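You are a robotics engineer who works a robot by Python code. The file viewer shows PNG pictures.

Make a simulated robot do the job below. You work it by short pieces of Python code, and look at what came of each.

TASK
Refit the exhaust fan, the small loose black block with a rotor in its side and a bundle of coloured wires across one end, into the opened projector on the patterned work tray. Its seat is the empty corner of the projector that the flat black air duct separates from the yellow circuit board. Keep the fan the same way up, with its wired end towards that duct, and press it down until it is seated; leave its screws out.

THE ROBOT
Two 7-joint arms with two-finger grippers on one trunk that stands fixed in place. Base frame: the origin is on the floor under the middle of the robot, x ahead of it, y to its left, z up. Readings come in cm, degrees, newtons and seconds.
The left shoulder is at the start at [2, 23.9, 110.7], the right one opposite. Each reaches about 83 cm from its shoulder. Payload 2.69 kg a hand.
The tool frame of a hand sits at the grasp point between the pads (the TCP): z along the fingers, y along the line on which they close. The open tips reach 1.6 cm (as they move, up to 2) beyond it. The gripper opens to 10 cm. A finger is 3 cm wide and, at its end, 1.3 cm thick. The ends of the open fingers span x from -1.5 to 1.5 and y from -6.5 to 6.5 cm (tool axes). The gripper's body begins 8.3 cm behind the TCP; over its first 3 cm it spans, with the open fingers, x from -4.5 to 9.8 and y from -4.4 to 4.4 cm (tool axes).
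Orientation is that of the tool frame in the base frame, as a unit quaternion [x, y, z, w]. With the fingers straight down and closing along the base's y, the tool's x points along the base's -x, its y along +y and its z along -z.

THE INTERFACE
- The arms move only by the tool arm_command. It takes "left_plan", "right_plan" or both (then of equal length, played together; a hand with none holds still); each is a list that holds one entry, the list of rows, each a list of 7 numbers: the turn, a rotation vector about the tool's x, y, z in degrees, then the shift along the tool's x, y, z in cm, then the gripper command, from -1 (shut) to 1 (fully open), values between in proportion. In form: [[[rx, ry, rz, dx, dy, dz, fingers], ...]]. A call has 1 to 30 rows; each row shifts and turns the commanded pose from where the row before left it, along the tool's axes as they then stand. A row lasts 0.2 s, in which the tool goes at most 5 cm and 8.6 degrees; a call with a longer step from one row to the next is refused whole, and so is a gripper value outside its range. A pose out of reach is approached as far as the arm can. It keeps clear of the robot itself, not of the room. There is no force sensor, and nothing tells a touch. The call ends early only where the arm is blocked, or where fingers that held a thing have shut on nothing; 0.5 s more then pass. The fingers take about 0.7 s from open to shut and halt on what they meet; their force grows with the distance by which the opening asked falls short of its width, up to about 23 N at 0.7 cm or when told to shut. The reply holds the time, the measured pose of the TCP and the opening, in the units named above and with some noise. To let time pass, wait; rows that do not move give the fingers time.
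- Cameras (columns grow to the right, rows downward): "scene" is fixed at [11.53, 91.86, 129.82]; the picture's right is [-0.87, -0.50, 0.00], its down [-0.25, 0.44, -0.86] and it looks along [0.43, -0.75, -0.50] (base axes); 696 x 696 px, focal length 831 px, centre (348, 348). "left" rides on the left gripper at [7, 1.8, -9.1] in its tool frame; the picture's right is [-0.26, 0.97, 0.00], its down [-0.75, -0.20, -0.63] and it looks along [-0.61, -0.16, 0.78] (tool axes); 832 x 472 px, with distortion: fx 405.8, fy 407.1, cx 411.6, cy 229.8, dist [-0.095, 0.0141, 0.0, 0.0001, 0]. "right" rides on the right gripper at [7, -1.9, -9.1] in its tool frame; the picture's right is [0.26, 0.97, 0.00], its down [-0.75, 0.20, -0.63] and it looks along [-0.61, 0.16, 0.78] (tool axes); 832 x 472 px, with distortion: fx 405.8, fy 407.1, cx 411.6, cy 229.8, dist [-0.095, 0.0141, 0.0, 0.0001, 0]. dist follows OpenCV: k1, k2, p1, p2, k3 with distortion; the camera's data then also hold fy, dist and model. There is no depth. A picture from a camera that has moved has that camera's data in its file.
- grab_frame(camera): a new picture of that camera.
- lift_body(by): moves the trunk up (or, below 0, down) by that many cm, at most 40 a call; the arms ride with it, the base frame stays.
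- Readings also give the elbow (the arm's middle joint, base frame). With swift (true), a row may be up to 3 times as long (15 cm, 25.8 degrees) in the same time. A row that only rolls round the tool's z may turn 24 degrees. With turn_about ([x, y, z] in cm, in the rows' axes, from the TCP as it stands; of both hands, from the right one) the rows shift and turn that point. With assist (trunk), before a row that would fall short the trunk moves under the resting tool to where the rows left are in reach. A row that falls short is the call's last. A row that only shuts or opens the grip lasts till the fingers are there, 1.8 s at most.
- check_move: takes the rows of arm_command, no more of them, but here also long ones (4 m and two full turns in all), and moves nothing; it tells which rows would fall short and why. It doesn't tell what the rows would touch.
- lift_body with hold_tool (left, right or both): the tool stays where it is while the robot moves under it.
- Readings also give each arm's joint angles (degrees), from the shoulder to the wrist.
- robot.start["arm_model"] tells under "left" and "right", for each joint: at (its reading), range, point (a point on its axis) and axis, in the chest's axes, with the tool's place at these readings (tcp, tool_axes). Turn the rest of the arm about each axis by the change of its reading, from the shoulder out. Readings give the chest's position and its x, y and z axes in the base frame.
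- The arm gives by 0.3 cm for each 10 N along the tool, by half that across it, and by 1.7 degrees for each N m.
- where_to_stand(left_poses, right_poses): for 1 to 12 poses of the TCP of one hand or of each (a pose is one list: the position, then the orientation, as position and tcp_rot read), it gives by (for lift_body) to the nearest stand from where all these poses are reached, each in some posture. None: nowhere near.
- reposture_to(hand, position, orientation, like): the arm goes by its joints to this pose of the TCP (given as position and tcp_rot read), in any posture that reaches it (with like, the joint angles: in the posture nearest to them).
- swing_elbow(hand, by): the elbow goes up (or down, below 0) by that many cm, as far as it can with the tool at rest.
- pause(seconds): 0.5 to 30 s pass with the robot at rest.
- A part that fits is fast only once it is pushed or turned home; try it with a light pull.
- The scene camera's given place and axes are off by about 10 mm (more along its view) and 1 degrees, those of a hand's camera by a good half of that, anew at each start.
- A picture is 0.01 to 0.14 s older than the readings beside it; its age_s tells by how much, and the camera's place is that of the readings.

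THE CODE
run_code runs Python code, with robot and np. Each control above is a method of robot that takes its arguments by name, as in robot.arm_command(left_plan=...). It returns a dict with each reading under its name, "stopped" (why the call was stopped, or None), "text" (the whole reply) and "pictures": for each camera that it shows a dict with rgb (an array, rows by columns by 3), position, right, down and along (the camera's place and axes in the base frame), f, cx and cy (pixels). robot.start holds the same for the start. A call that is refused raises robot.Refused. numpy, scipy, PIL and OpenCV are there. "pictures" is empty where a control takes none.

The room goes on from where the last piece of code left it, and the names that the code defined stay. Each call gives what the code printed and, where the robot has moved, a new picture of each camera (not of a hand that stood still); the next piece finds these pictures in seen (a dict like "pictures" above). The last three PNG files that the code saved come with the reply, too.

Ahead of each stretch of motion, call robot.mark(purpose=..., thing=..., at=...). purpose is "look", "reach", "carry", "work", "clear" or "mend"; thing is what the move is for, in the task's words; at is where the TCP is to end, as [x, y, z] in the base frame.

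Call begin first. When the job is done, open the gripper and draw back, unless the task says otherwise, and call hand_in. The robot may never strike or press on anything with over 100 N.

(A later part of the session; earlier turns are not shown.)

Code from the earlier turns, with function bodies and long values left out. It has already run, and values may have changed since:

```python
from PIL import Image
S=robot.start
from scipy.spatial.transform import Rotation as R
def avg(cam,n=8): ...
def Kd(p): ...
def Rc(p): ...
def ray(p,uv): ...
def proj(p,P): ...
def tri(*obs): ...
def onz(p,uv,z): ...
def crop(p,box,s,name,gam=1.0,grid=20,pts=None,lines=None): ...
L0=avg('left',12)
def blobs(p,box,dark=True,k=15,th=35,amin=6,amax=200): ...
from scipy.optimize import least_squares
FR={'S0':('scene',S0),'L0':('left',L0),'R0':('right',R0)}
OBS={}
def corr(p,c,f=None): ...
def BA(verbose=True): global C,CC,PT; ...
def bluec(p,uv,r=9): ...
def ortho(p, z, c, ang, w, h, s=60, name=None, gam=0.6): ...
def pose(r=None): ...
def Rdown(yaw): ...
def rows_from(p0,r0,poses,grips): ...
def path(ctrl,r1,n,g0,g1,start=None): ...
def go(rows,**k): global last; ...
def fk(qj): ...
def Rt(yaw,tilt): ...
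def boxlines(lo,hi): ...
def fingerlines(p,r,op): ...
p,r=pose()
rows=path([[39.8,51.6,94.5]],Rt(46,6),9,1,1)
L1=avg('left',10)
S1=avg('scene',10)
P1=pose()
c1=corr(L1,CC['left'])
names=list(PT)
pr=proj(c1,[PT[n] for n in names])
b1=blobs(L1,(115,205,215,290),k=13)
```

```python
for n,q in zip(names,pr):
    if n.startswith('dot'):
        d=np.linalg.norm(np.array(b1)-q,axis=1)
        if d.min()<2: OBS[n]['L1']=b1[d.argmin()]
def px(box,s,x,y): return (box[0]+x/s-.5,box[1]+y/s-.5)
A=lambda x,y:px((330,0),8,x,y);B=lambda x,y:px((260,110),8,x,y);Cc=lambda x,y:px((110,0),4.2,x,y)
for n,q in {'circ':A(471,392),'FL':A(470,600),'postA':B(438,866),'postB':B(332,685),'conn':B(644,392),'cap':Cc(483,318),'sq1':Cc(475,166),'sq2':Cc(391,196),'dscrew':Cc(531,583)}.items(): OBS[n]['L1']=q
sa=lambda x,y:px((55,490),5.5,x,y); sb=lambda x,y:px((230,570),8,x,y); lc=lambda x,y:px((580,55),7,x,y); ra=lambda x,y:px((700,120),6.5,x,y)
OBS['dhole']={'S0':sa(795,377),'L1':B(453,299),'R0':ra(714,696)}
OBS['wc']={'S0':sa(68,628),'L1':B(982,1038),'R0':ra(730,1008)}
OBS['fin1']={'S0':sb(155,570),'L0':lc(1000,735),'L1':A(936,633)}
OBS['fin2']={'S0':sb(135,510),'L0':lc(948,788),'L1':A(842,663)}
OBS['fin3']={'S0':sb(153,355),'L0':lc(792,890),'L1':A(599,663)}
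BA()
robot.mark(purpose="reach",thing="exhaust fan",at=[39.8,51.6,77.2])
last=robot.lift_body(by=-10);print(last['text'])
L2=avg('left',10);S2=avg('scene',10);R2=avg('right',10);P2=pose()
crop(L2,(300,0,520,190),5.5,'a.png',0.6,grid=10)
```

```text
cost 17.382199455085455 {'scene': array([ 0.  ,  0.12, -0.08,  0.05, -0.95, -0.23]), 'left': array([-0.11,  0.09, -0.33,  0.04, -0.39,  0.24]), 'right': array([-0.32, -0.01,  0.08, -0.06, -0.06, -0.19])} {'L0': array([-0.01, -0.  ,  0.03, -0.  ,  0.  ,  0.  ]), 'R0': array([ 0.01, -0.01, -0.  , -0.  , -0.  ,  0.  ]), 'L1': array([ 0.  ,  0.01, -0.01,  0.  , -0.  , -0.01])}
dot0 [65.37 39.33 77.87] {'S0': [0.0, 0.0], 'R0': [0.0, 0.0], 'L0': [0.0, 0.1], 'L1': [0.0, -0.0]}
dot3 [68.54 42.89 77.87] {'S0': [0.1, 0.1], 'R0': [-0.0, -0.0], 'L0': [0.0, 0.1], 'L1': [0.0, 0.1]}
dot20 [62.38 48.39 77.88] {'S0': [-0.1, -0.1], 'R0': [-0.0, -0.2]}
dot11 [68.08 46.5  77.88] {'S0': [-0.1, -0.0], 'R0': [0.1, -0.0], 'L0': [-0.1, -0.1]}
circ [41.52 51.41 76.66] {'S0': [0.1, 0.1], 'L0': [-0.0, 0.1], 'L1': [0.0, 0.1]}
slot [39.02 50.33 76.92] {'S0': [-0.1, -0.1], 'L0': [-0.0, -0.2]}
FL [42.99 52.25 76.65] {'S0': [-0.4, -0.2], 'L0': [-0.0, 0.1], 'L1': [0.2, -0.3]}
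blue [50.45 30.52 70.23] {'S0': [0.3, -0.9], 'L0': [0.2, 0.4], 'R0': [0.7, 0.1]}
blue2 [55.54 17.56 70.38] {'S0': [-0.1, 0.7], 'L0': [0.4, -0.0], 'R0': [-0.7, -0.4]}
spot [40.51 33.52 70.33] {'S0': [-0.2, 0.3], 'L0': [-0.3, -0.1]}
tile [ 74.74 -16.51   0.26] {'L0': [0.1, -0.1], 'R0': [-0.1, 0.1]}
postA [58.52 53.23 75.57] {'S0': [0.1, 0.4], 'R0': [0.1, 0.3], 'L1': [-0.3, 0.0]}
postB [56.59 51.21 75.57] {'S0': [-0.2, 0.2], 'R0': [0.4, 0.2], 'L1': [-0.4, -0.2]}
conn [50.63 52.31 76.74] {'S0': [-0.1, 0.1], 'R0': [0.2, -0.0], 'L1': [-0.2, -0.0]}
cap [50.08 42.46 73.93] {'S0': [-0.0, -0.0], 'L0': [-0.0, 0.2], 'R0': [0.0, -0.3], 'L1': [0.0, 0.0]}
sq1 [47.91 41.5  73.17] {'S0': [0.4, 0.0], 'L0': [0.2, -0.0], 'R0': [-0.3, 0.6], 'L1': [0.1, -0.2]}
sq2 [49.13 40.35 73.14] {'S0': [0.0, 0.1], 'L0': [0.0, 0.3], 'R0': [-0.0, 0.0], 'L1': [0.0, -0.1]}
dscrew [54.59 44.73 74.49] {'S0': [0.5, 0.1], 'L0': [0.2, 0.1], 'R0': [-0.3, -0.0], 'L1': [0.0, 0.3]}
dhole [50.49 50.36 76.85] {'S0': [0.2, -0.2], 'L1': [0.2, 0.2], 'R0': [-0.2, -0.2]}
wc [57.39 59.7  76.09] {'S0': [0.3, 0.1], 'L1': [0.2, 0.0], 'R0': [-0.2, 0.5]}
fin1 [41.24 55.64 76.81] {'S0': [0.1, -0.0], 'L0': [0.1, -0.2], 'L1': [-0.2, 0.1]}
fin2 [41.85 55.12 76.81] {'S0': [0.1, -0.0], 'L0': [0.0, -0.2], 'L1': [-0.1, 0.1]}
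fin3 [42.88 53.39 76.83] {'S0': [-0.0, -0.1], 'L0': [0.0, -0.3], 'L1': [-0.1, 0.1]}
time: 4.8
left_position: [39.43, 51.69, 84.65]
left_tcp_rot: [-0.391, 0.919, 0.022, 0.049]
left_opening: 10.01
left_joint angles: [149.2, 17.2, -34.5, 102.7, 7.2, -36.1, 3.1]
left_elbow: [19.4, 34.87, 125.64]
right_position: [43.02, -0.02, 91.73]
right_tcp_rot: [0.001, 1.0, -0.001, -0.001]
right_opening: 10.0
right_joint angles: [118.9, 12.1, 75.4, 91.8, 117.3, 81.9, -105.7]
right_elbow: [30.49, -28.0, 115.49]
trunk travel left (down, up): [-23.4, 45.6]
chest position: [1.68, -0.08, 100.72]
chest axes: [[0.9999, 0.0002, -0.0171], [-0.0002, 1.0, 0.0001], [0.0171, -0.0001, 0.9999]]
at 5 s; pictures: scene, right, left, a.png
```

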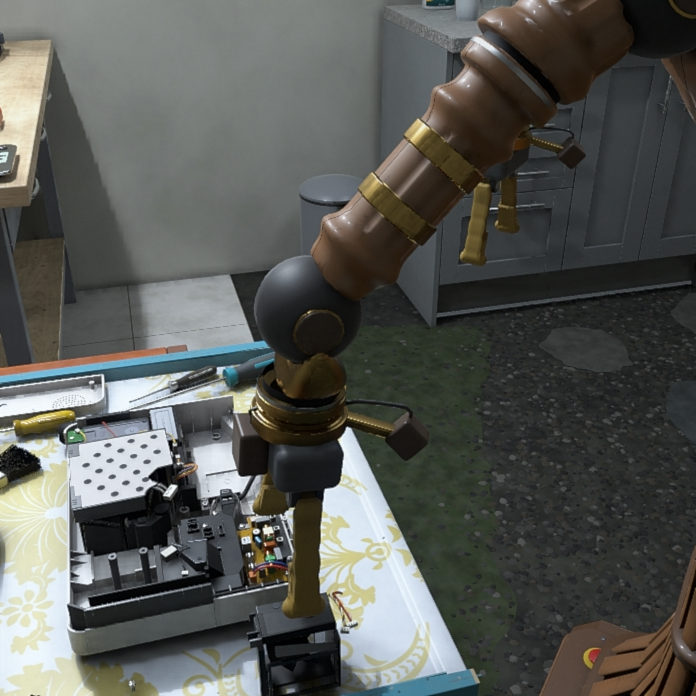

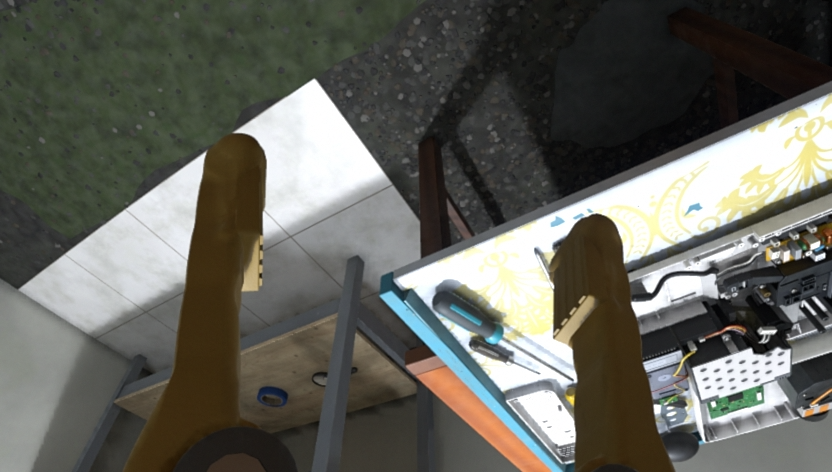

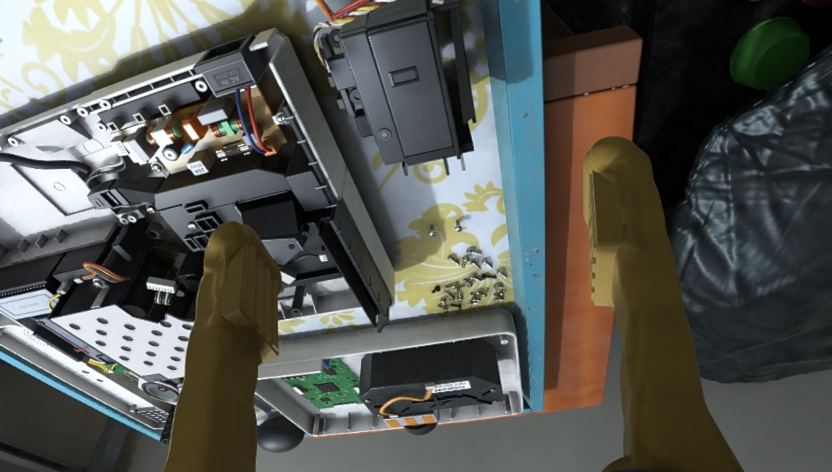

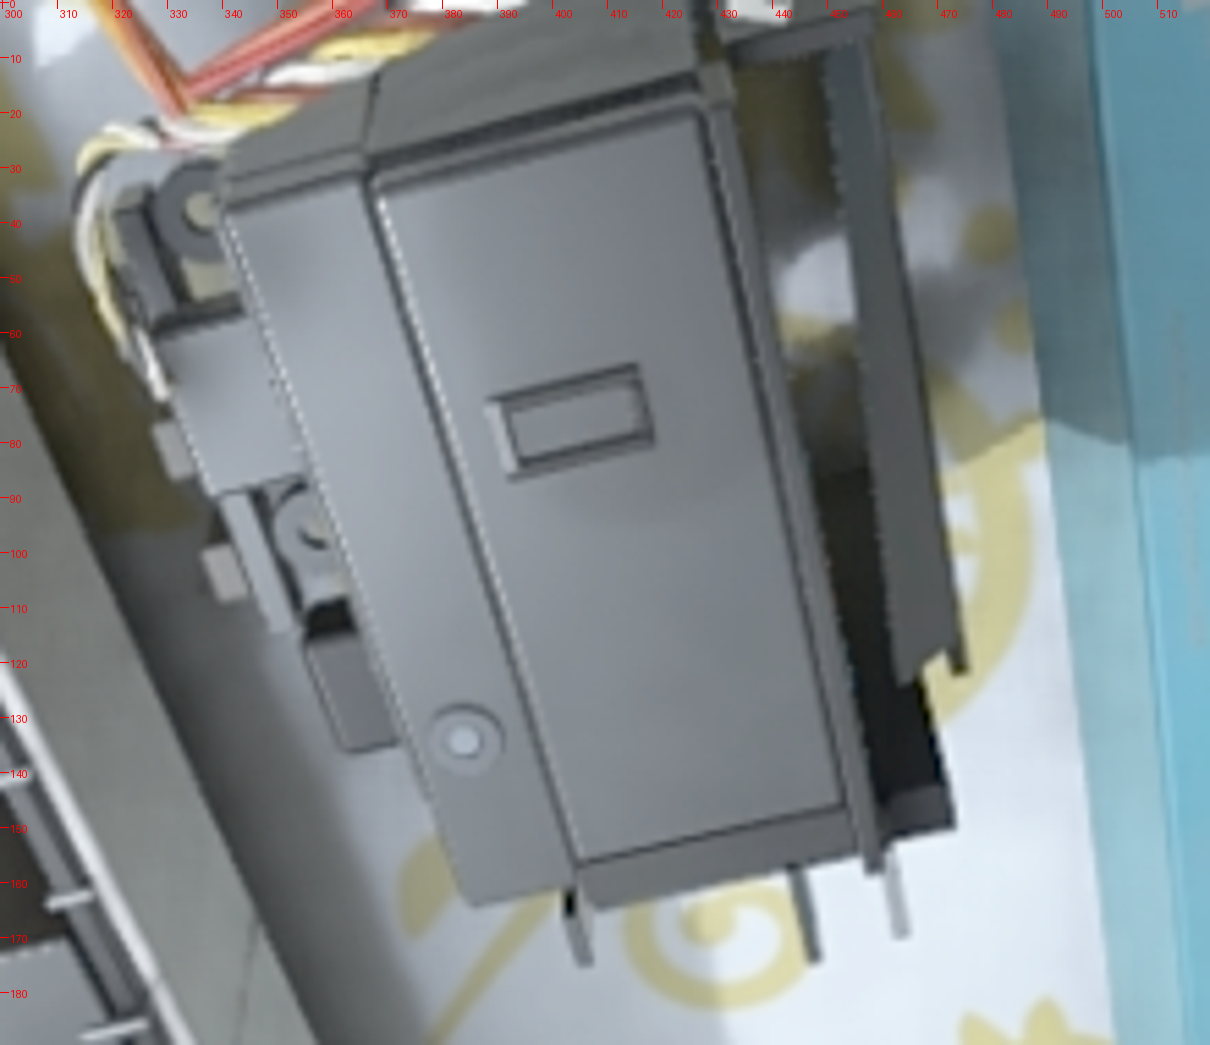

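```python
FR['L2']=('left',L2)
def adddots(fn,p,cam,box,k=13):
    c=corr(p,CC[cam]); b=np.array(blobs(p,box,k=k)); m=0
    for n in PT:
        if n.startswith('dot') and len(b):
            q=proj(c,PT[n])[0]; d=np.linalg.norm(b-q,axis=1)
            if d.min()<1.8: OBS[n][fn]=tuple(b[d.argmin()]); m+=1
    print(fn,'dots',m)
adddots('L2',L2,'left',(55,305,180,385))
FR['R2']=('right',R2);adddots('R2',R2,'right',(690,350,795,400),9)
D=lambda x,y:px((300,0),5.5,x,y)
for n,q in {'circ':D(464,740),'FL':D(470,907),'fin1':D(902,938),'fin2':D(815,963),'fin3':D(585,967),'slot':D(503,438)}.items(): OBS[n]['L2']=q
OBS['lug2']={'L1':A(314,198),'L2':D(322,528)}
OBS['tabc']={'L1':A(203,157),'L2':D(215,497)}
OBS['foot']={'L1':A(343,457),'L2':D(345,754),'L0':lc(531,862)}
OBS['louv']={'L1':A(1005,369),'L2':D(969,672),'L0':lc(914,540),'S0':sb(305,760)}
OBS['sidec']={'L1':A(991,517),'L2':D(956,827),'L0':lc(985,645)}
OBS['louv0']={'L2':D(866,20),'L0':lc(650,315)}
OBS['top1']={'L1':A(868,470),'L2':D(846,803),'L0':lc(908,692)}
OBS['top2']={'L1':A(588,540),'L2':D(578,862),'L0':lc(750,850)}
OBS['FR']={'S0':(326,592),'L2':D(222,210)}
BA()
UV0=np.array([55,54,0.]);Ruv=R.from_euler('z',46,degrees=True)
uvz=lambda P:Ruv.inv().apply(np.array(P)-UV0); xyz=lambda q:Ruv.apply(np.array(q,float))+UV0
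for n in PT:
    if not n.startswith('dot'):print(n,uvz(PT[n]).round(2))
print('lug1',uvz(onz(C['L2'],D(208,210),PT['lug2'][2])).round(2))
crop(L2,(260,180,420,345),7,'a.png',0.6,grid=10,pts=proj(C['L2'],[PT[n] for n in ['postA','postB','conn','dhole','wc']]))
```

```text
L2 dots 15
R2 dots 19
cost 27.188828502240785 {'scene': array([ 0.02,  0.1 , -0.06,  0.08, -0.92, -0.23]), 'left': array([-0.17,  0.12, -0.35,  0.05, -0.43,  0.2 ]), 'right': array([-0.4 , -0.05,  0.03,  0.05, -0.08, -0.25])} {'L0': array([-0.01,  0.01,  0.  ,  0.  ,  0.01,  0.  ]), 'R0': array([ 0.  ,  0.01, -0.03, -0.  , -0.01, -0.  ]), 'L1': array([ 0.03, -0.01, -0.03,  0.01,  0.01,  0.  ]), 'L2': array([-0.02, -0.  ,  0.05, -0.01, -0.02, -0.01]), 'R2': array([ 0.  , -0.02,  0.02, -0.  ,  0.01,  0.  ])}
dot0 [65.34 39.37 77.92] {'S0': [0.1, 0.0], 'R0': [-0.0, -0.0], 'L0': [0.1, 0.1], 'L1': [0.0, -0.0], 'L2': [-0.0, -0.0], 'R2': [0.0, 0.1]}
dot3 [68.5  42.92 77.92] {'S0': [0.0, 0.1], 'R0': [-0.1, -0.1], 'L0': [0.0, 0.1], 'L1': [0.1, 0.1], 'L2': [-0.1, -0.1], 'R2': [0.0, 0.1]}
dot20 [62.34 48.43 77.94] {'S0': [-0.1, -0.1], 'R0': [0.1, -0.1], 'R2': [-0.1, -0.1]}
dot11 [68.04 46.53 77.93] {'S0': [-0.1, -0.0], 'R0': [0.0, -0.1], 'L0': [-0.1, -0.1], 'L2': [0.0, 0.0], 'R2': [-0.0, 0.1]}
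circ [41.5  51.44 76.7 ] {'S0': [0.1, 0.0], 'L0': [-0.1, 0.3], 'L1': [-0.0, 0.2], 'L2': [0.2, -0.2]}
slot [38.99 50.37 76.96] {'S0': [-0.2, -0.0], 'L0': [0.1, -0.0], 'L2': [-0.1, -0.1]}
FL [42.95 52.28 76.7 ] {'S0': [-0.3, -0.1], 'L0': [0.1, 0.2], 'L1': [0.4, -0.3], 'L2': [-0.2, -0.0]}
blue [50.43 30.55 70.28] {'S0': [0.3, -0.9], 'L0': [0.2, 0.4], 'R0': [0.6, 0.1]}
blue2 [55.52 17.61 70.42] {'S0': [-0.1, 0.7], 'L0': [0.4, 0.0], 'R0': [-0.8, -0.4]}
spot [40.49 33.56 70.38] {'S0': [-0.2, 0.3], 'L0': [-0.2, 0.0]}
tile [ 74.84 -16.52   0.24] {'L0': [0.0, -0.1], 'R0': [-0.1, 0.0]}
postA [58.49 53.26 75.62] {'S0': [0.1, 0.4], 'R0': [0.1, 0.3], 'L1': [-0.3, -0.0]}
postB [56.56 51.24 75.61] {'S0': [-0.2, 0.3], 'R0': [0.4, 0.2], 'L1': [-0.4, -0.2]}
conn [50.6  52.34 76.78] {'S0': [-0.1, 0.1], 'R0': [0.2, 0.0], 'L1': [-0.2, -0.0]}
cap [50.05 42.5  73.97] {'S0': [-0.0, 0.0], 'L0': [-0.0, 0.2], 'R0': [0.0, -0.3], 'L1': [0.0, 0.0]}
sq1 [47.88 41.53 73.21] {'S0': [0.4, 0.1], 'L0': [0.3, -0.0], 'R0': [-0.3, 0.6], 'L1': [0.0, -0.2]}
sq2 [49.11 40.38 73.18] {'S0': [0.0, 0.2], 'L0': [0.0, 0.3], 'R0': [-0.0, 0.0], 'L1': [0.0, -0.1]}
dscrew [54.56 44.76 74.53] {'S0': [0.5, 0.2], 'L0': [0.2, 0.1], 'R0': [-0.3, -0.0], 'L1': [0.0, 0.2]}
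dhole [50.46 50.38 76.89] {'S0': [0.2, -0.1], 'L1': [0.2, 0.2], 'R0': [-0.2, -0.1]}
wc [57.36 59.73 76.14] {'S0': [0.2, 0.1], 'L1': [0.2, -0.1], 'R0': [-0.2, 0.6]}
fin1 [41.21 55.66 76.84] {'S0': [0.1, 0.0], 'L0': [0.0, -0.1], 'L1': [-0.2, 0.2], 'L2': [0.1, -0.0]}
fin2 [41.83 55.15 76.85] {'S0': [0.1, 0.0], 'L0': [0.0, -0.0], 'L1': [-0.1, 0.2], 'L2': [0.0, -0.1]}
fin3 [42.86 53.41 76.87] {'S0': [-0.1, -0.2], 'L0': [-0.0, -0.0], 'L1': [-0.2, 0.3], 'L2': [0.2, -0.3]}
lug2 [41.43 49.92 74.65] {'L1': [0.4, 0.1], 'L2': [-0.3, -0.0]}
tabc [41.54 48.99 74.83] {'L1': [0.5, 0.1], 'L2': [-0.3, -0.1]}
foot [43.05 51.04 75.12] {'L1': [-0.1, -0.1], 'L2': [0.3, -0.0], 'L0': [-0.2, 0.4]}
louv [39.62 55.5  74.82] {'L1': [0.1, -0.1], 'L2': [-0.2, 0.1], 'L0': [0.2, -0.2], 'S0': [0.0, 0.0]}
sidec [40.34 55.68 76.23] {'L1': [-0.1, 0.0], 'L2': [-0.0, -0.0], 'L0': [0.2, -0.1]}
louv0 [35.44 51.22 75.96] {'L2': [0.2, -0.0], 'L0': [-0.2, 0.2]}
top1 [40.36 54.42 76.82] {'L1': [0.0, -0.1], 'L2': [-0.2, 0.1], 'L0': [0.1, -0.2]}
top2 [41.98 52.78 76.89] {'L1': [-0.2, -0.1], 'L2': [-0.3, 0.4], 'L0': [0.3, -1.5]}
FR [38.67 47.93 76.59] {'S0': [-0.2, -0.1], 'L2': [0.0, -0.1]}
circ [-11.22   7.93  76.7 ]
slot [-13.73   8.99  76.96]
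FL [-9.61  7.47 76.7 ]
blue [-20.04 -13.    70.28]
blue2 [-25.82 -25.66  70.42]
spot [-24.79  -3.76  70.38]
tile [-36.95 -63.26   0.24]
postA [ 1.89 -3.03 75.62]
postB [-0.9  -3.04 75.61]
conn [-4.25  2.01 76.78]
cap [-11.71  -4.43  73.97]
sq1 [-13.91  -3.54  73.21]
sq2 [-13.89  -5.22  73.18]
dscrew [-6.95 -6.1  74.53]
dhole [-5.76  0.75 76.89]
wc [ 5.76  2.28 76.14]
fin1 [-8.38 11.07 76.84]
fin2 [-8.33 10.27 76.85]
fin3 [-8.85  8.32 76.87]
lug2 [-12.36   6.93  74.65]
tabc [-12.96   6.2   74.83]
foot [-10.43   6.54  75.12]
louv [-9.6  12.11 74.82]
sidec [-8.98 11.71 76.23]
louv0 [-15.59  12.14  75.96]
top1 [-9.87 10.83 76.82]
top2 [-9.92  8.52 76.89]
FR [-15.71   7.53  76.59]
lug1 [-15.15   6.98  74.65]
at 5 s; pictures: a.png
```

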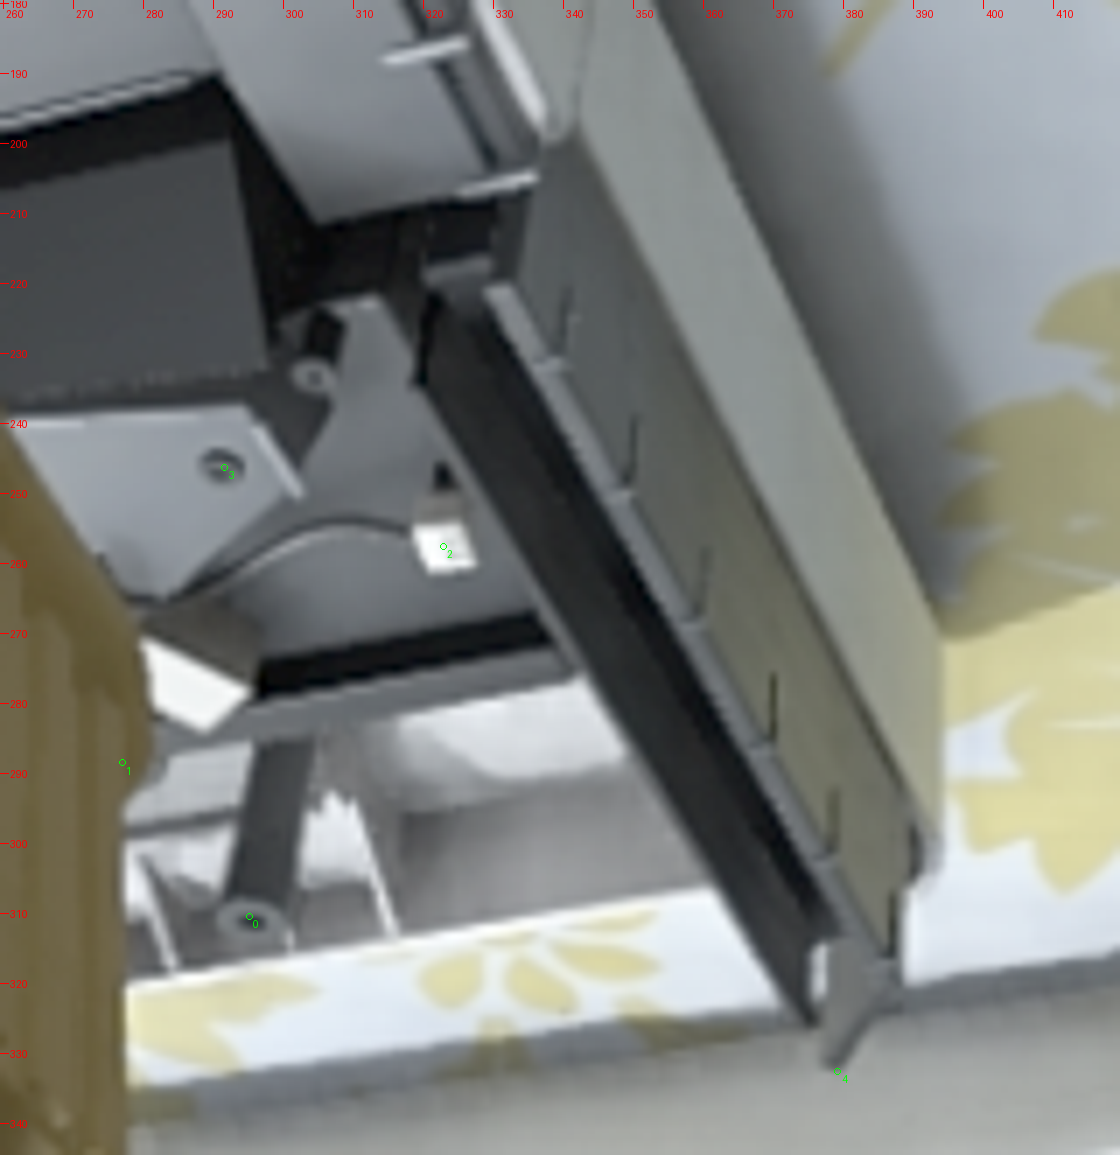

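```python
E=lambda x,y:px((260,180),7,x,y)
for n,q in {'postA':E(253,921),'conn':E(444,548),'dhole':E(222,466),'wc':E(833,1070)}.items(): OBS[n]['L2']=q
OBS['bw1']={'L2':E(813,1026),'S0':sa(184,593),'L1':B(955,968)}
OBS['bw0']={'L2':E(419,381),'S0':sa(828,462)}
OBS['ow0']={'L2':E(497,289),'S0':sa(858,514),'L1':B(703,140)}
OBS['rib0']={'S0':sa(543,305),'L1':B(322,655)}
OBS['pin']={'S0':sa(833,428),'L1':B(536,212),'L2':E(313,376)}
BA(False)
for n in ['postA','postB','bw0','bw1','ow0','rib0','pin','wc','lug2','circ']:
    print(n,uvz(PT[n]).round(2),{f:(proj(C[f],PT[n])[0]-uv).round(1).tolist() for f,uv in OBS[n].items()})
def stack(ims,name,horiz=False):
    Image.fromarray(np.concatenate([np.array(i) for i in ims],1 if horiz else 0)).save(name)
cf=xyz([-13,9,0])
stack([ortho(C[f],74.7,cf,46,12,8,80) for f in('L1','L2')],'a.png')
stack([ortho(C[f],76.8,cf,46,12,8,80) for f in('S0','L2')],'b.png')
stack([ortho(C[f],75.62,xyz([0,0,0]),46,16,10,65) for f in('S0','L1')],'c.png')
```

```text
cost 30.536397480642577 {'scene': array([ 0.  ,  0.1 , -0.07,  0.09, -0.95, -0.24]), 'left': array([-0.17,  0.12, -0.36,  0.06, -0.43,  0.2 ]), 'right': array([-0.4 , -0.05,  0.04,  0.07, -0.08, -0.25])} {'L0': array([-0.  ,  0.  , -0.  ,  0.  ,  0.01,  0.01]), 'R0': array([ 0.  ,  0.01, -0.03, -0.  , -0.01, -0.  ]), 'L1': array([ 0.02, -0.01, -0.03,  0.01,  0.01,  0.  ]), 'L2': array([-0.02, -0.01,  0.04, -0.01, -0.02, -0.01]), 'R2': array([ 0.  , -0.02,  0.02, -0.  ,  0.01,  0.  ])}
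postA [ 1.91 -3.01 75.64] {'S0': [-0.1, 0.4], 'R0': [0.4, 0.4], 'L1': [-0.1, 0.2], 'L2': [-0.3, -0.4]}
postB [-0.9  -3.03 75.62] {'S0': [-0.2, 0.2], 'R0': [0.4, 0.2], 'L1': [-0.4, -0.1]}
bw0 [-6.01  2.54 76.63] {'L2': [-0.0, 0.0], 'S0': [0.0, 0.0]}
bw1 [ 3.98  2.57 76.68] {'L2': [-0.4, 0.3], 'S0': [-0.2, -0.0], 'L1': [0.5, -0.6]}
ow0 [-6.34  3.31 76.14] {'L2': [0.3, 0.2], 'S0': [0.0, 0.1], 'L1': [-0.5, -0.2]}
rib0 [-1.92 -2.47 76.51] {'S0': [0.1, 0.1], 'L1': [-0.1, 0.1]}
pin [-6.2   1.69 76.52] {'S0': [0.1, -0.0], 'L1': [-0.1, 0.3], 'L2': [0.1, -0.2]}
wc [ 5.76  2.26 76.12] {'S0': [0.3, 0.0], 'L1': [-0.0, -0.1], 'R0': [-0.4, 0.6], 'L2': [0.4, 0.1]}
lug2 [-12.36   6.93  74.66] {'L1': [0.5, 0.1], 'L2': [-0.3, -0.1]}
circ [-11.23   7.93  76.71] {'S0': [0.1, 0.0], 'L0': [-0.1, 0.3], 'L1': [-0.0, 0.2], 'L2': [0.1, -0.2]}
at 5 s; pictures: a.png, b.png, c.png
```

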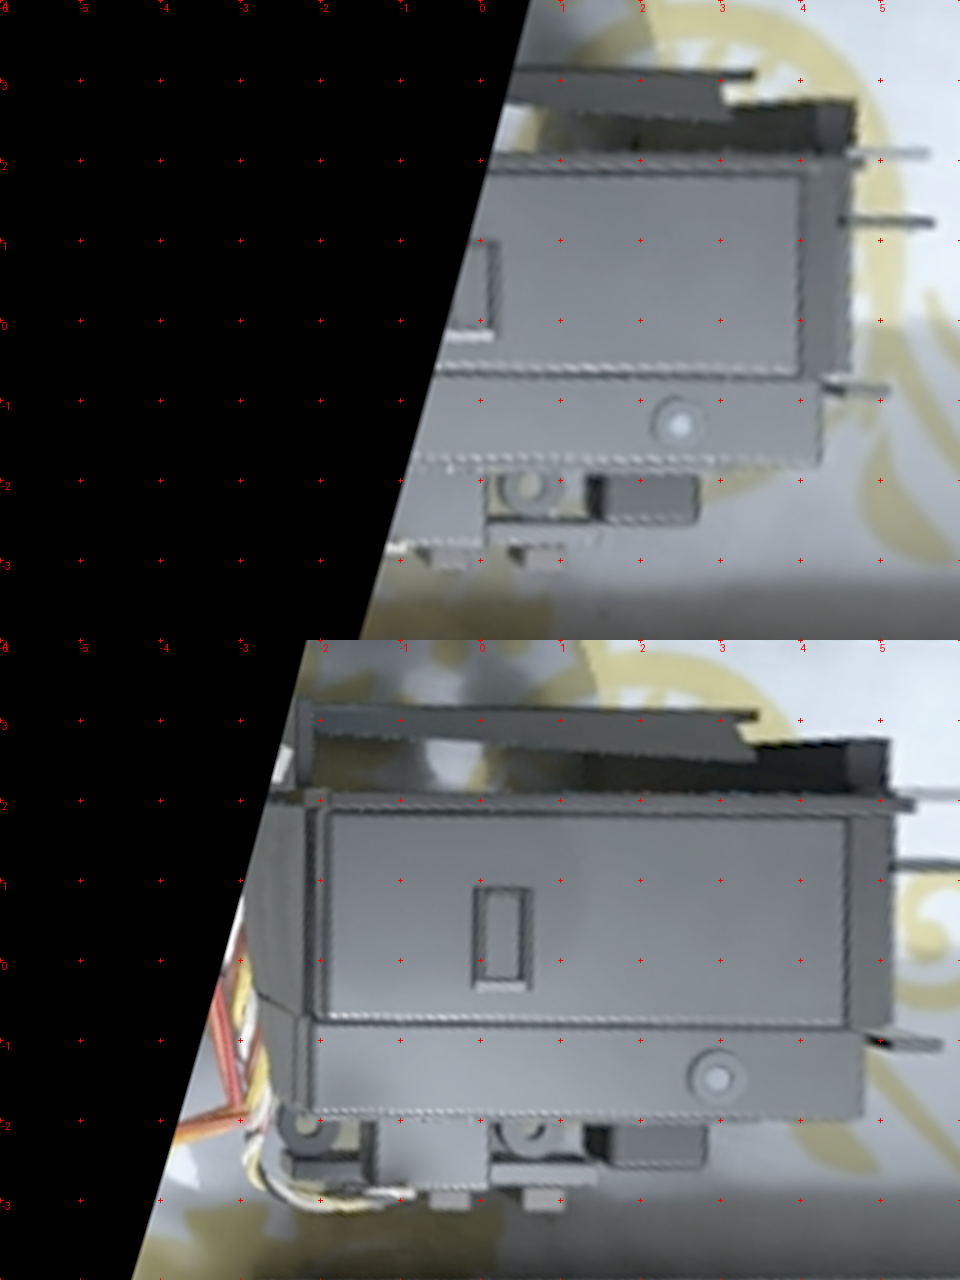

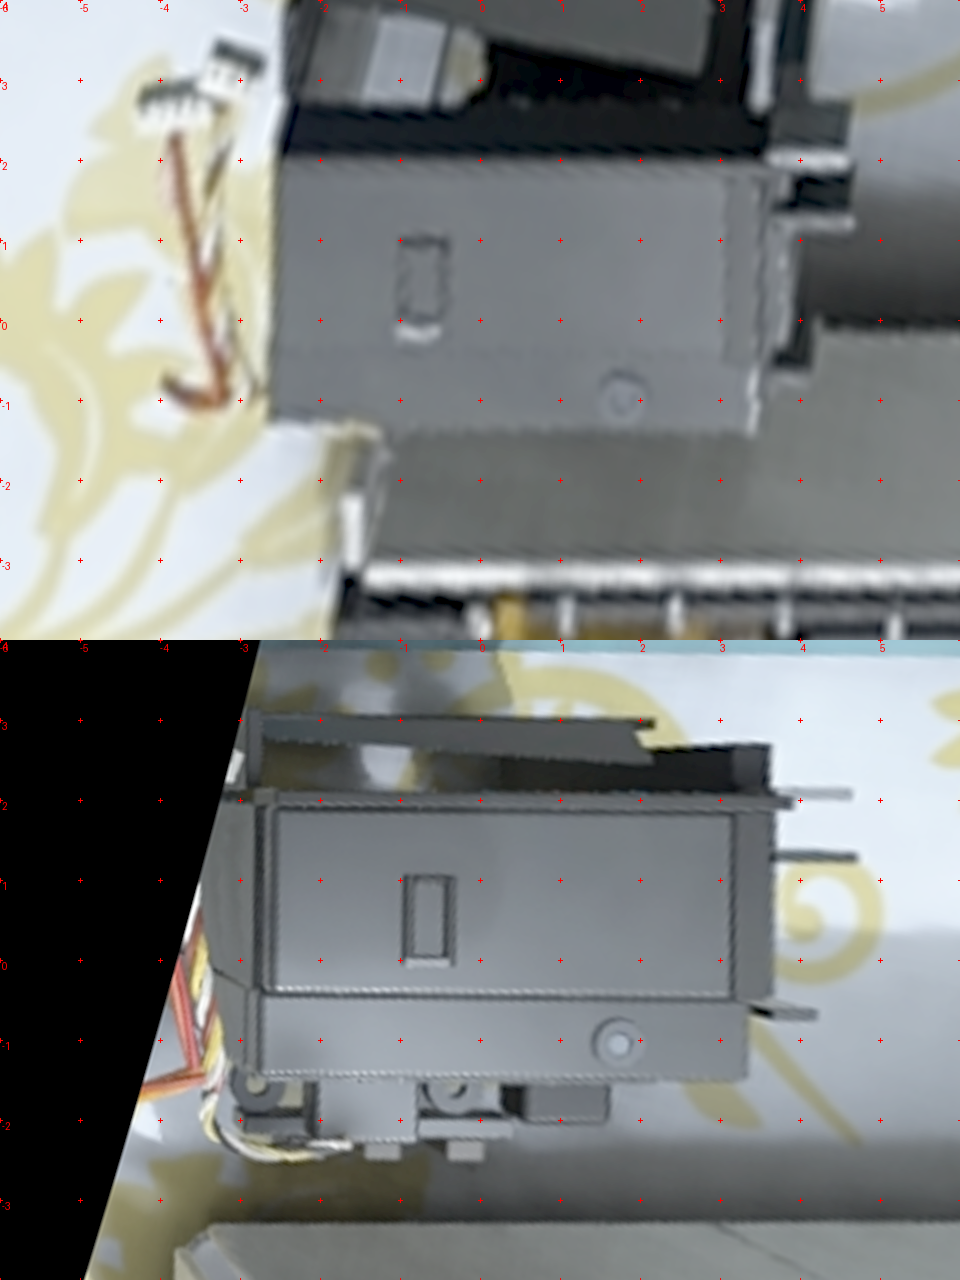

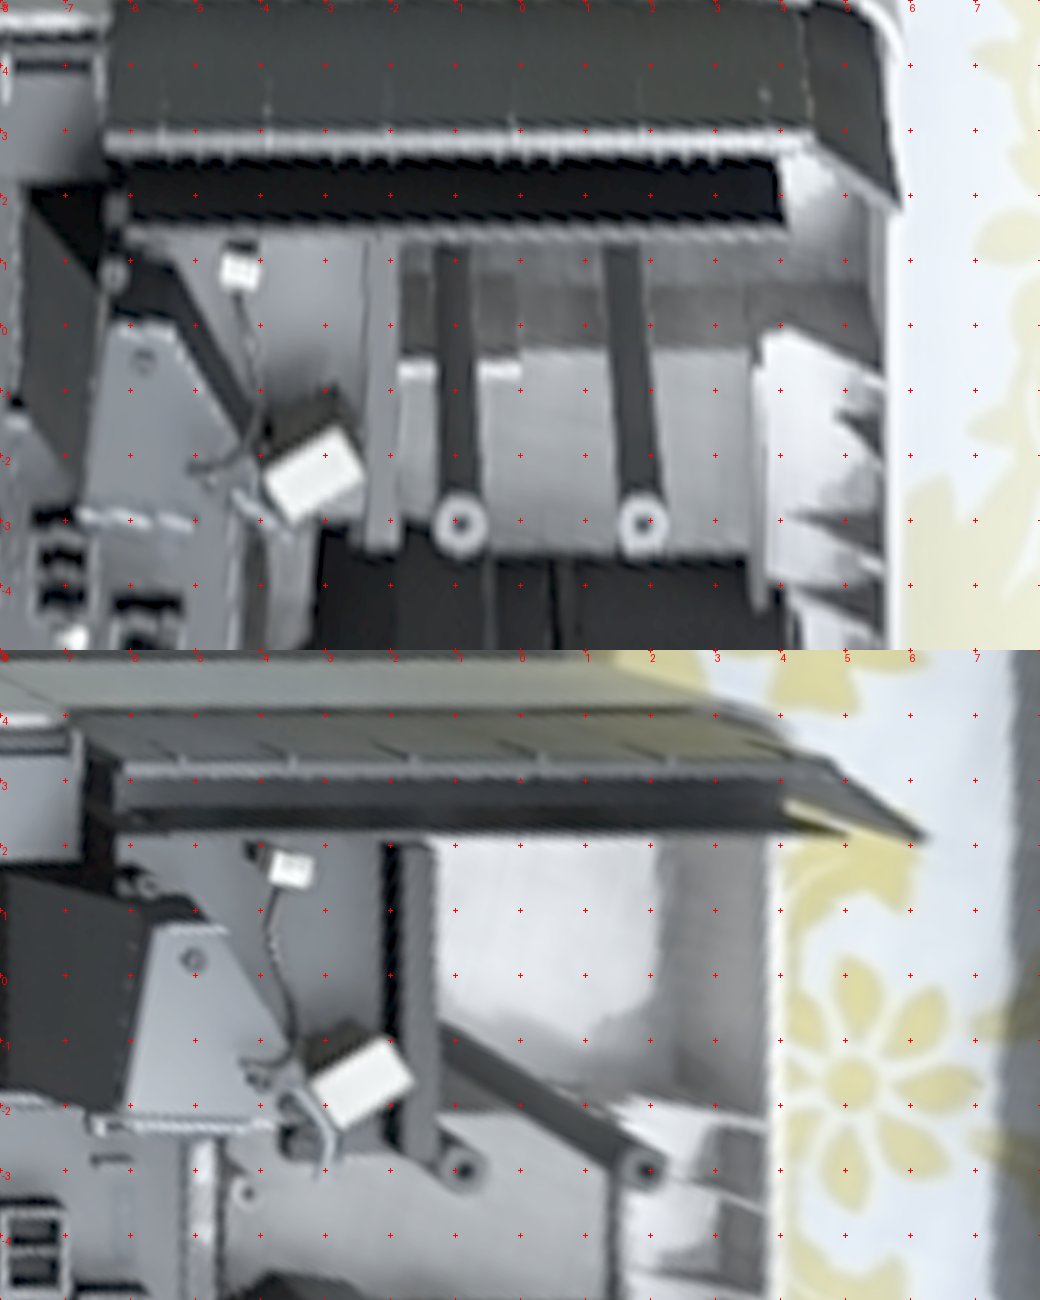

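```python
def T(**o):
    P,e=tri(*[(C[f],np.array(uv)) for f,uv in o.items()]); return uvz(P).round(2),[x.tolist() for x in e]
print('slat inner +u',T(L2=D(897,685),S0=sb(355,608),L1=A(928,351),L0=lc(893,600)))
print('slat outer +u',T(L2=D(950,650),S0=sb(368,702),L1=A(975,325)))
print('slat inner -u',T(L2=D(822,55),S0=sb(845,575)))
print('endwall top',T(L2=D(866,20),S0=sb(878,545),L0=lc(650,315)))
print('rim bottom',uvz(onz(C['S0'],sb(842,470),76.2)).round(2),uvz(onz(C['S0'],sb(843,415),76.8)).round(2))
print('plug1',T(S0=sb(975,428),L0=lc(493,337)),'plug2',T(S0=sb(922,468),L0=lc(580,340)))
for u in (400,600,800):
    o,v=ray(C['S0'],sb(u,752-(u-320)*0.215)); o=uvz(o);v=Ruv.inv().apply(v); print('bar',(o+v*(12.1-o[1])/v[1]).round(2))
crop(C['S2'] if 'S2' in C else corr(S2,CC['scene']),(230,480,370,696),5,'a.png',0.6,lines=[proj(C['S0'],L) for L in fingerlines(*P2,10)])
crop(corr(S1,CC['scene']),(230,370,340,530),6,'b.png',0.6,lines=[proj(C['S0'],L) for L in fingerlines(*P1,10)])
```

```text
slat inner +u (array([-10.35,  11.45,  76.06]), [[0.3, 0.8], [0.5, 0.2], [-0.4, 0.6], [-0.2, -0.2]])
slat outer +u (array([-10.24,  11.96,  75.36]), [[-0.3, -1.0], [-0.8, -0.5], [0.7, -0.4]])
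slat inner -u (array([-15.31,  11.84,  75.4 ]), [[0.4, -1.2], [-0.5, -0.2]])
endwall top (array([-15.63,  12.14,  76.04]), [[0.2, -0.4], [0.1, 0.2], [-0.0, 0.4]])
rim bottom [-15.49  11.22  76.2 ] [-15.56  11.04  76.8 ]
plug1 (array([-17.  ,  11.03,  76.12]), [[0.2, 0.2], [0.0, 0.3]]) plug2 (array([-16.28,  11.53,  76.3 ]), [[0.2, 0.2], [0.0, 0.3]])
bar [-10.59  12.1   74.86]
bar [-12.67  12.1   74.8 ]
bar [-14.79  12.1   74.74]
at 5 s; pictures: a.png, b.png
```

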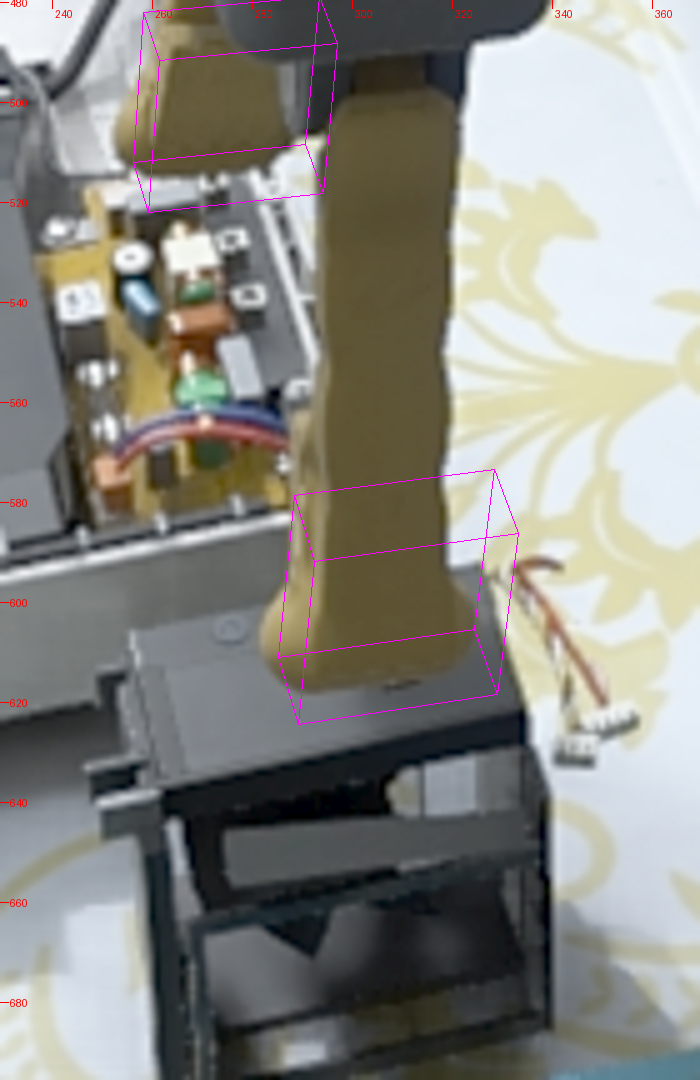

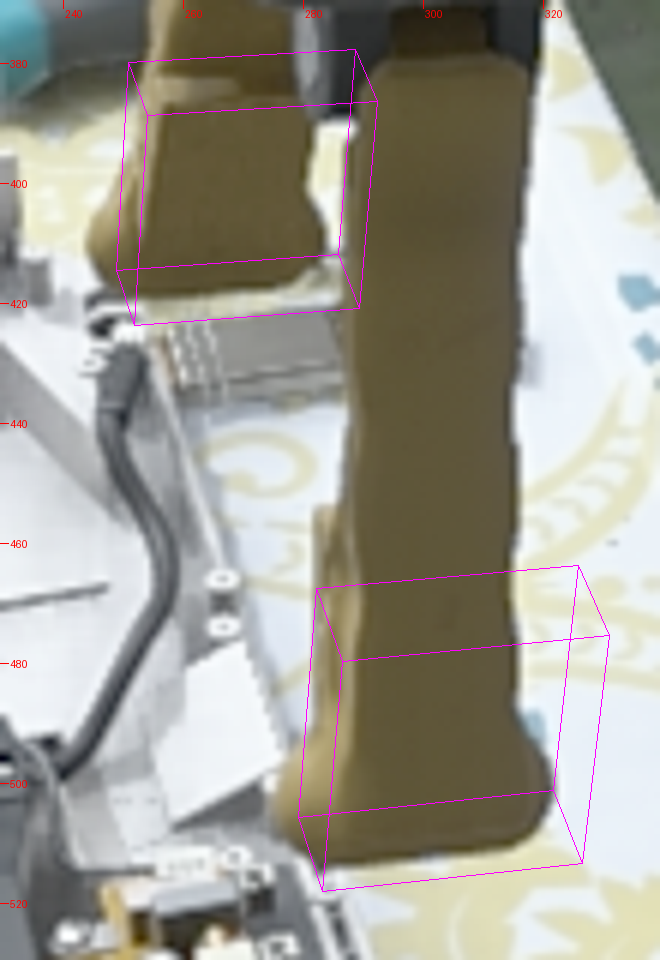

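```python
crop(L1,(170,205,300,385),6,'a.png',0.6,grid=10)
crop(L1,(565,120,685,320),6,'b.png',0.6,grid=10)
a=L1['rgb'][205:385,170:300].astype(float).mean(2); b=L0['rgb'][205:385,170:300].astype(float).mean(2)
def st(a,lo,hi): return Image.fromarray((np.clip((a-lo)/(hi-lo),0,1)*255).astype(np.uint8)).resize((a.shape[1]*5,a.shape[0]*5),Image.BICUBIC)
stack([st(a,45,100),st(b,20,65)],'c.png',True)
```

```text
at 5 s; pictures: a.png, b.png, c.png
```

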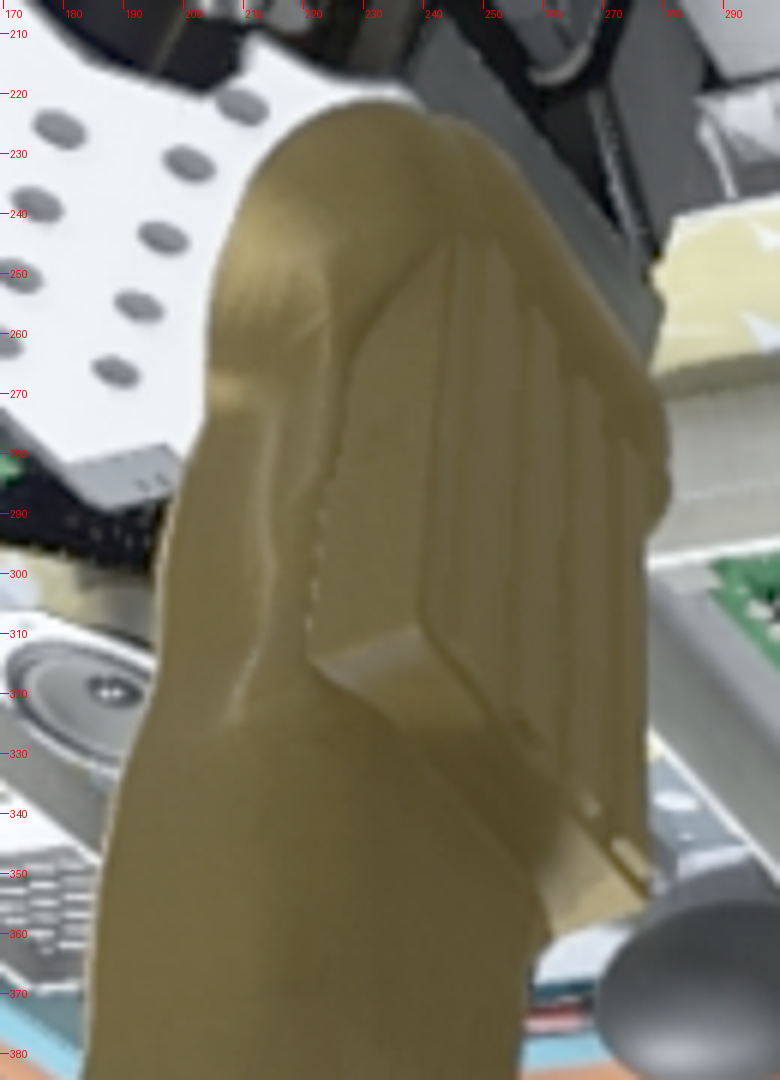

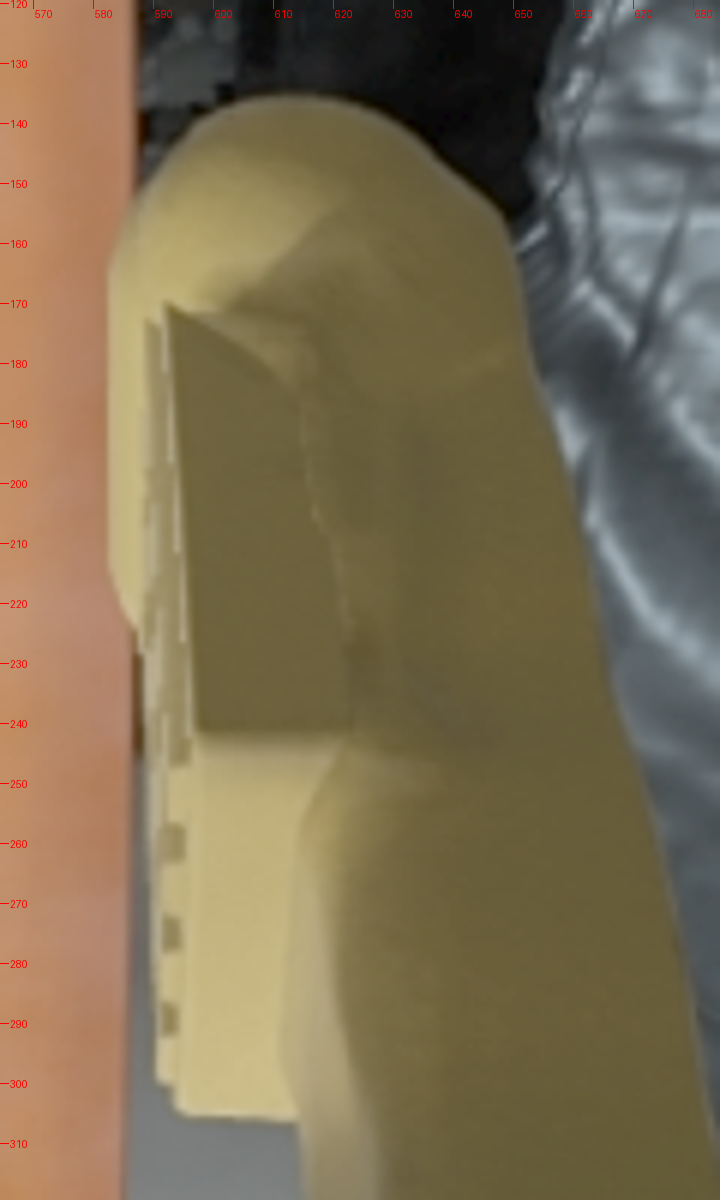

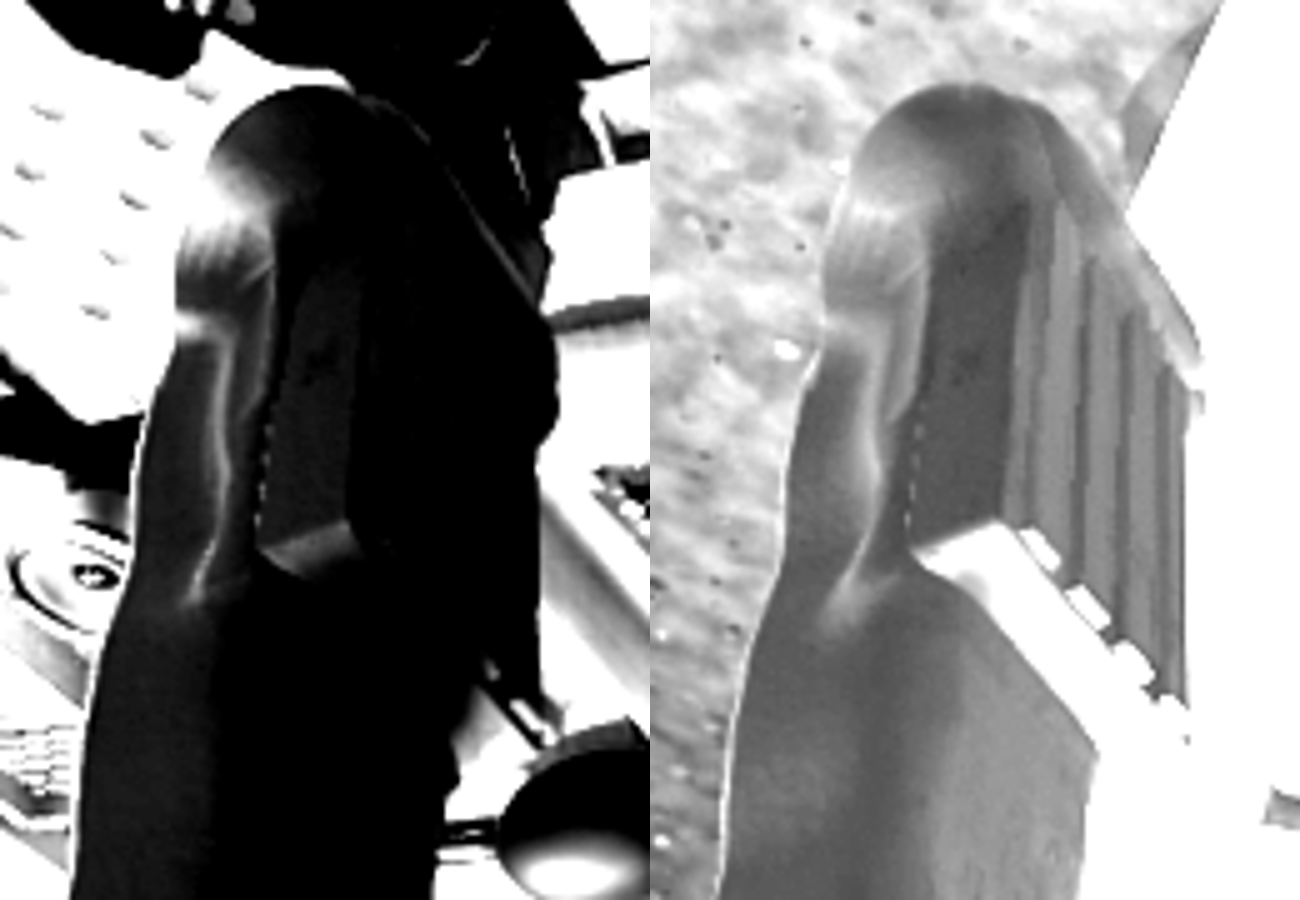

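```python
def intool(c,P):
    q=dict(c);p,r=P
    q['position']=r.inv().apply(c['position']-p)
    for k in('right','down','along'):q[k]=r.inv().apply(c[k])
    return q
CT=intool(corr(L1,CC['left']),P1);print(CT['position'],intool(L1,P1)['position'])
def ony(c,uv,y):
    o,v=ray(c,uv);return (o+v*(y-o[1])/v[1]).round(2)
F=lambda x,y:px((170,205),6,x,y);G=lambda x,y:px((565,120),6,x,y)
for n,q in {'top near':F(418,622),'top far':F(648,908),'low near':F(447,238),'low far':F(645,450),'rib top near':(244.5,310.5),'rib top far':F(650,872),'rib low near':F(488,238),'sil1':F(540,215),'sil2':F(620,335)}.items(): print('-y',n,ony(CT,q,-5.0),ony(CT,q,-5.07))
for n,q in {'top near':G(198,735),'top far':G(176,1112),'low near':G(166,302),'rib top near':G(168,765),'rib top far':G(156,1082),'sil1':G(107,290),'sil2':G(107,550)}.items(): print('+y',n,ony(CT,q,5.0),ony(CT,q,5.07))
# symmetric solve: same x,z on both fingers, gap 10.14
for a,b in[(F(418,622),G(198,735)),(F(648,908),G(176,1112)),(F(447,238),G(166,302))]:
    f=lambda x:np.r_[proj(CT,[x[0],x[1]-5.07,x[2]])[0]-a,proj(CT,[x[0],x[1]+5.07,x[2]])[0]-b]
    s=least_squares(f,[0,0,0]);print(s.x.round(2),s.fun.round(1))
```

```text
[ 7.1022288   1.78891632 -8.64494084] [ 6.91386201  1.68200548 -9.07013615]
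-y top near [-0.03 -5.   -1.53] [-0.1  -5.07 -1.45]
-y top far [-2.36 -5.   -1.53] [-2.46 -5.07 -1.46]
-y low near [ 0.8  -5.    0.22] [ 0.74 -5.07  0.32]
-y low far [-1.15 -5.    0.62] [-1.24 -5.07  0.71]
-y rib top near [-0.26 -5.   -1.42] [-0.33 -5.07 -1.35]
-y rib top far [-2.29 -5.   -1.36] [-2.39 -5.07 -1.29]
-y rib low near [ 0.56 -5.    0.5 ] [ 0.49 -5.07  0.59]
-y sil1 [ 0.29 -5.    0.98] [ 0.22 -5.07  1.08]
-y sil2 [-0.63 -5.    1.  ] [-0.71 -5.07  1.1 ]
+y top near [-1.34  5.   -0.13] [-1.53  5.07  0.05]
+y top far [-4.16  5.   -0.11] [-4.4   5.07  0.07]
+y low near [0.72 5.   0.45] [0.58 5.07 0.65]
+y rib top near [-1.88  5.    0.25] [-2.08  5.07  0.44]
+y rib top far [-4.29  5.    0.21] [-4.54  5.07  0.4 ]
+y sil1 [0.29 5.   1.25] [0.14 5.07 1.46]
+y sil2 [-1.27  5.    1.23] [-1.45  5.07  1.44]
[-0.5  -0.4  -1.02] [-0.2 -1.   0.2  0.9]
[-3.   -0.4  -1.02] [-0.1 -0.9  0.1  0.7]
[ 0.7  -0.07  0.43] [-0.2 -1.1  0.2  0.9]
at 5 s; pictures: none, as the robot has not moved
```

```python
RG=Rt(45.45,7)
tgt=xyz([-13.55,9.28,79.4])
robot.mark(purpose="reach",thing="exhaust fan",at=xyz([-13.55,9.28,77.7]).tolist())
rows=path([tgt],RG,5,1,0.0)
ex=rows_from(tgt,RG,[(xyz(q),Rt(46.1,7)) for q in [[-13.55,9.28,86],[0.7,-0.7,86],[0.7,-0.7,78]]],[0]*3)
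print(robot.check_move(left_plan=[rows+ex])['text'])
go(rows)
L3=avg('left',10);S3=avg('scene',10);P3=pose();print(uvz(P3[0]))
crop(corr(S3,CC['scene']),(230,520,370,696),6,'a.png',0.6,grid=10,lines=[proj(C['S0'],L) for L in fingerlines(*P3,last['left_opening'])])
crop(L3,(250,30,600,370),3.2,'b.png',0.6,grid=20)
```

```text
every row is in reach
stopped None t 6.3 pos [39.35, 50.68, 79.2] eul [45.53 -7.01 -0.2 ] open 5.02 j [144.0, 20.1, -31.3, 106.0, 7.9, -26.1, 2.6] chest [1.71, -0.07, 100.73]
[-13.25961163   8.95140209  79.2       ]
at 6 s; pictures: scene, left, a.png, b.png
```

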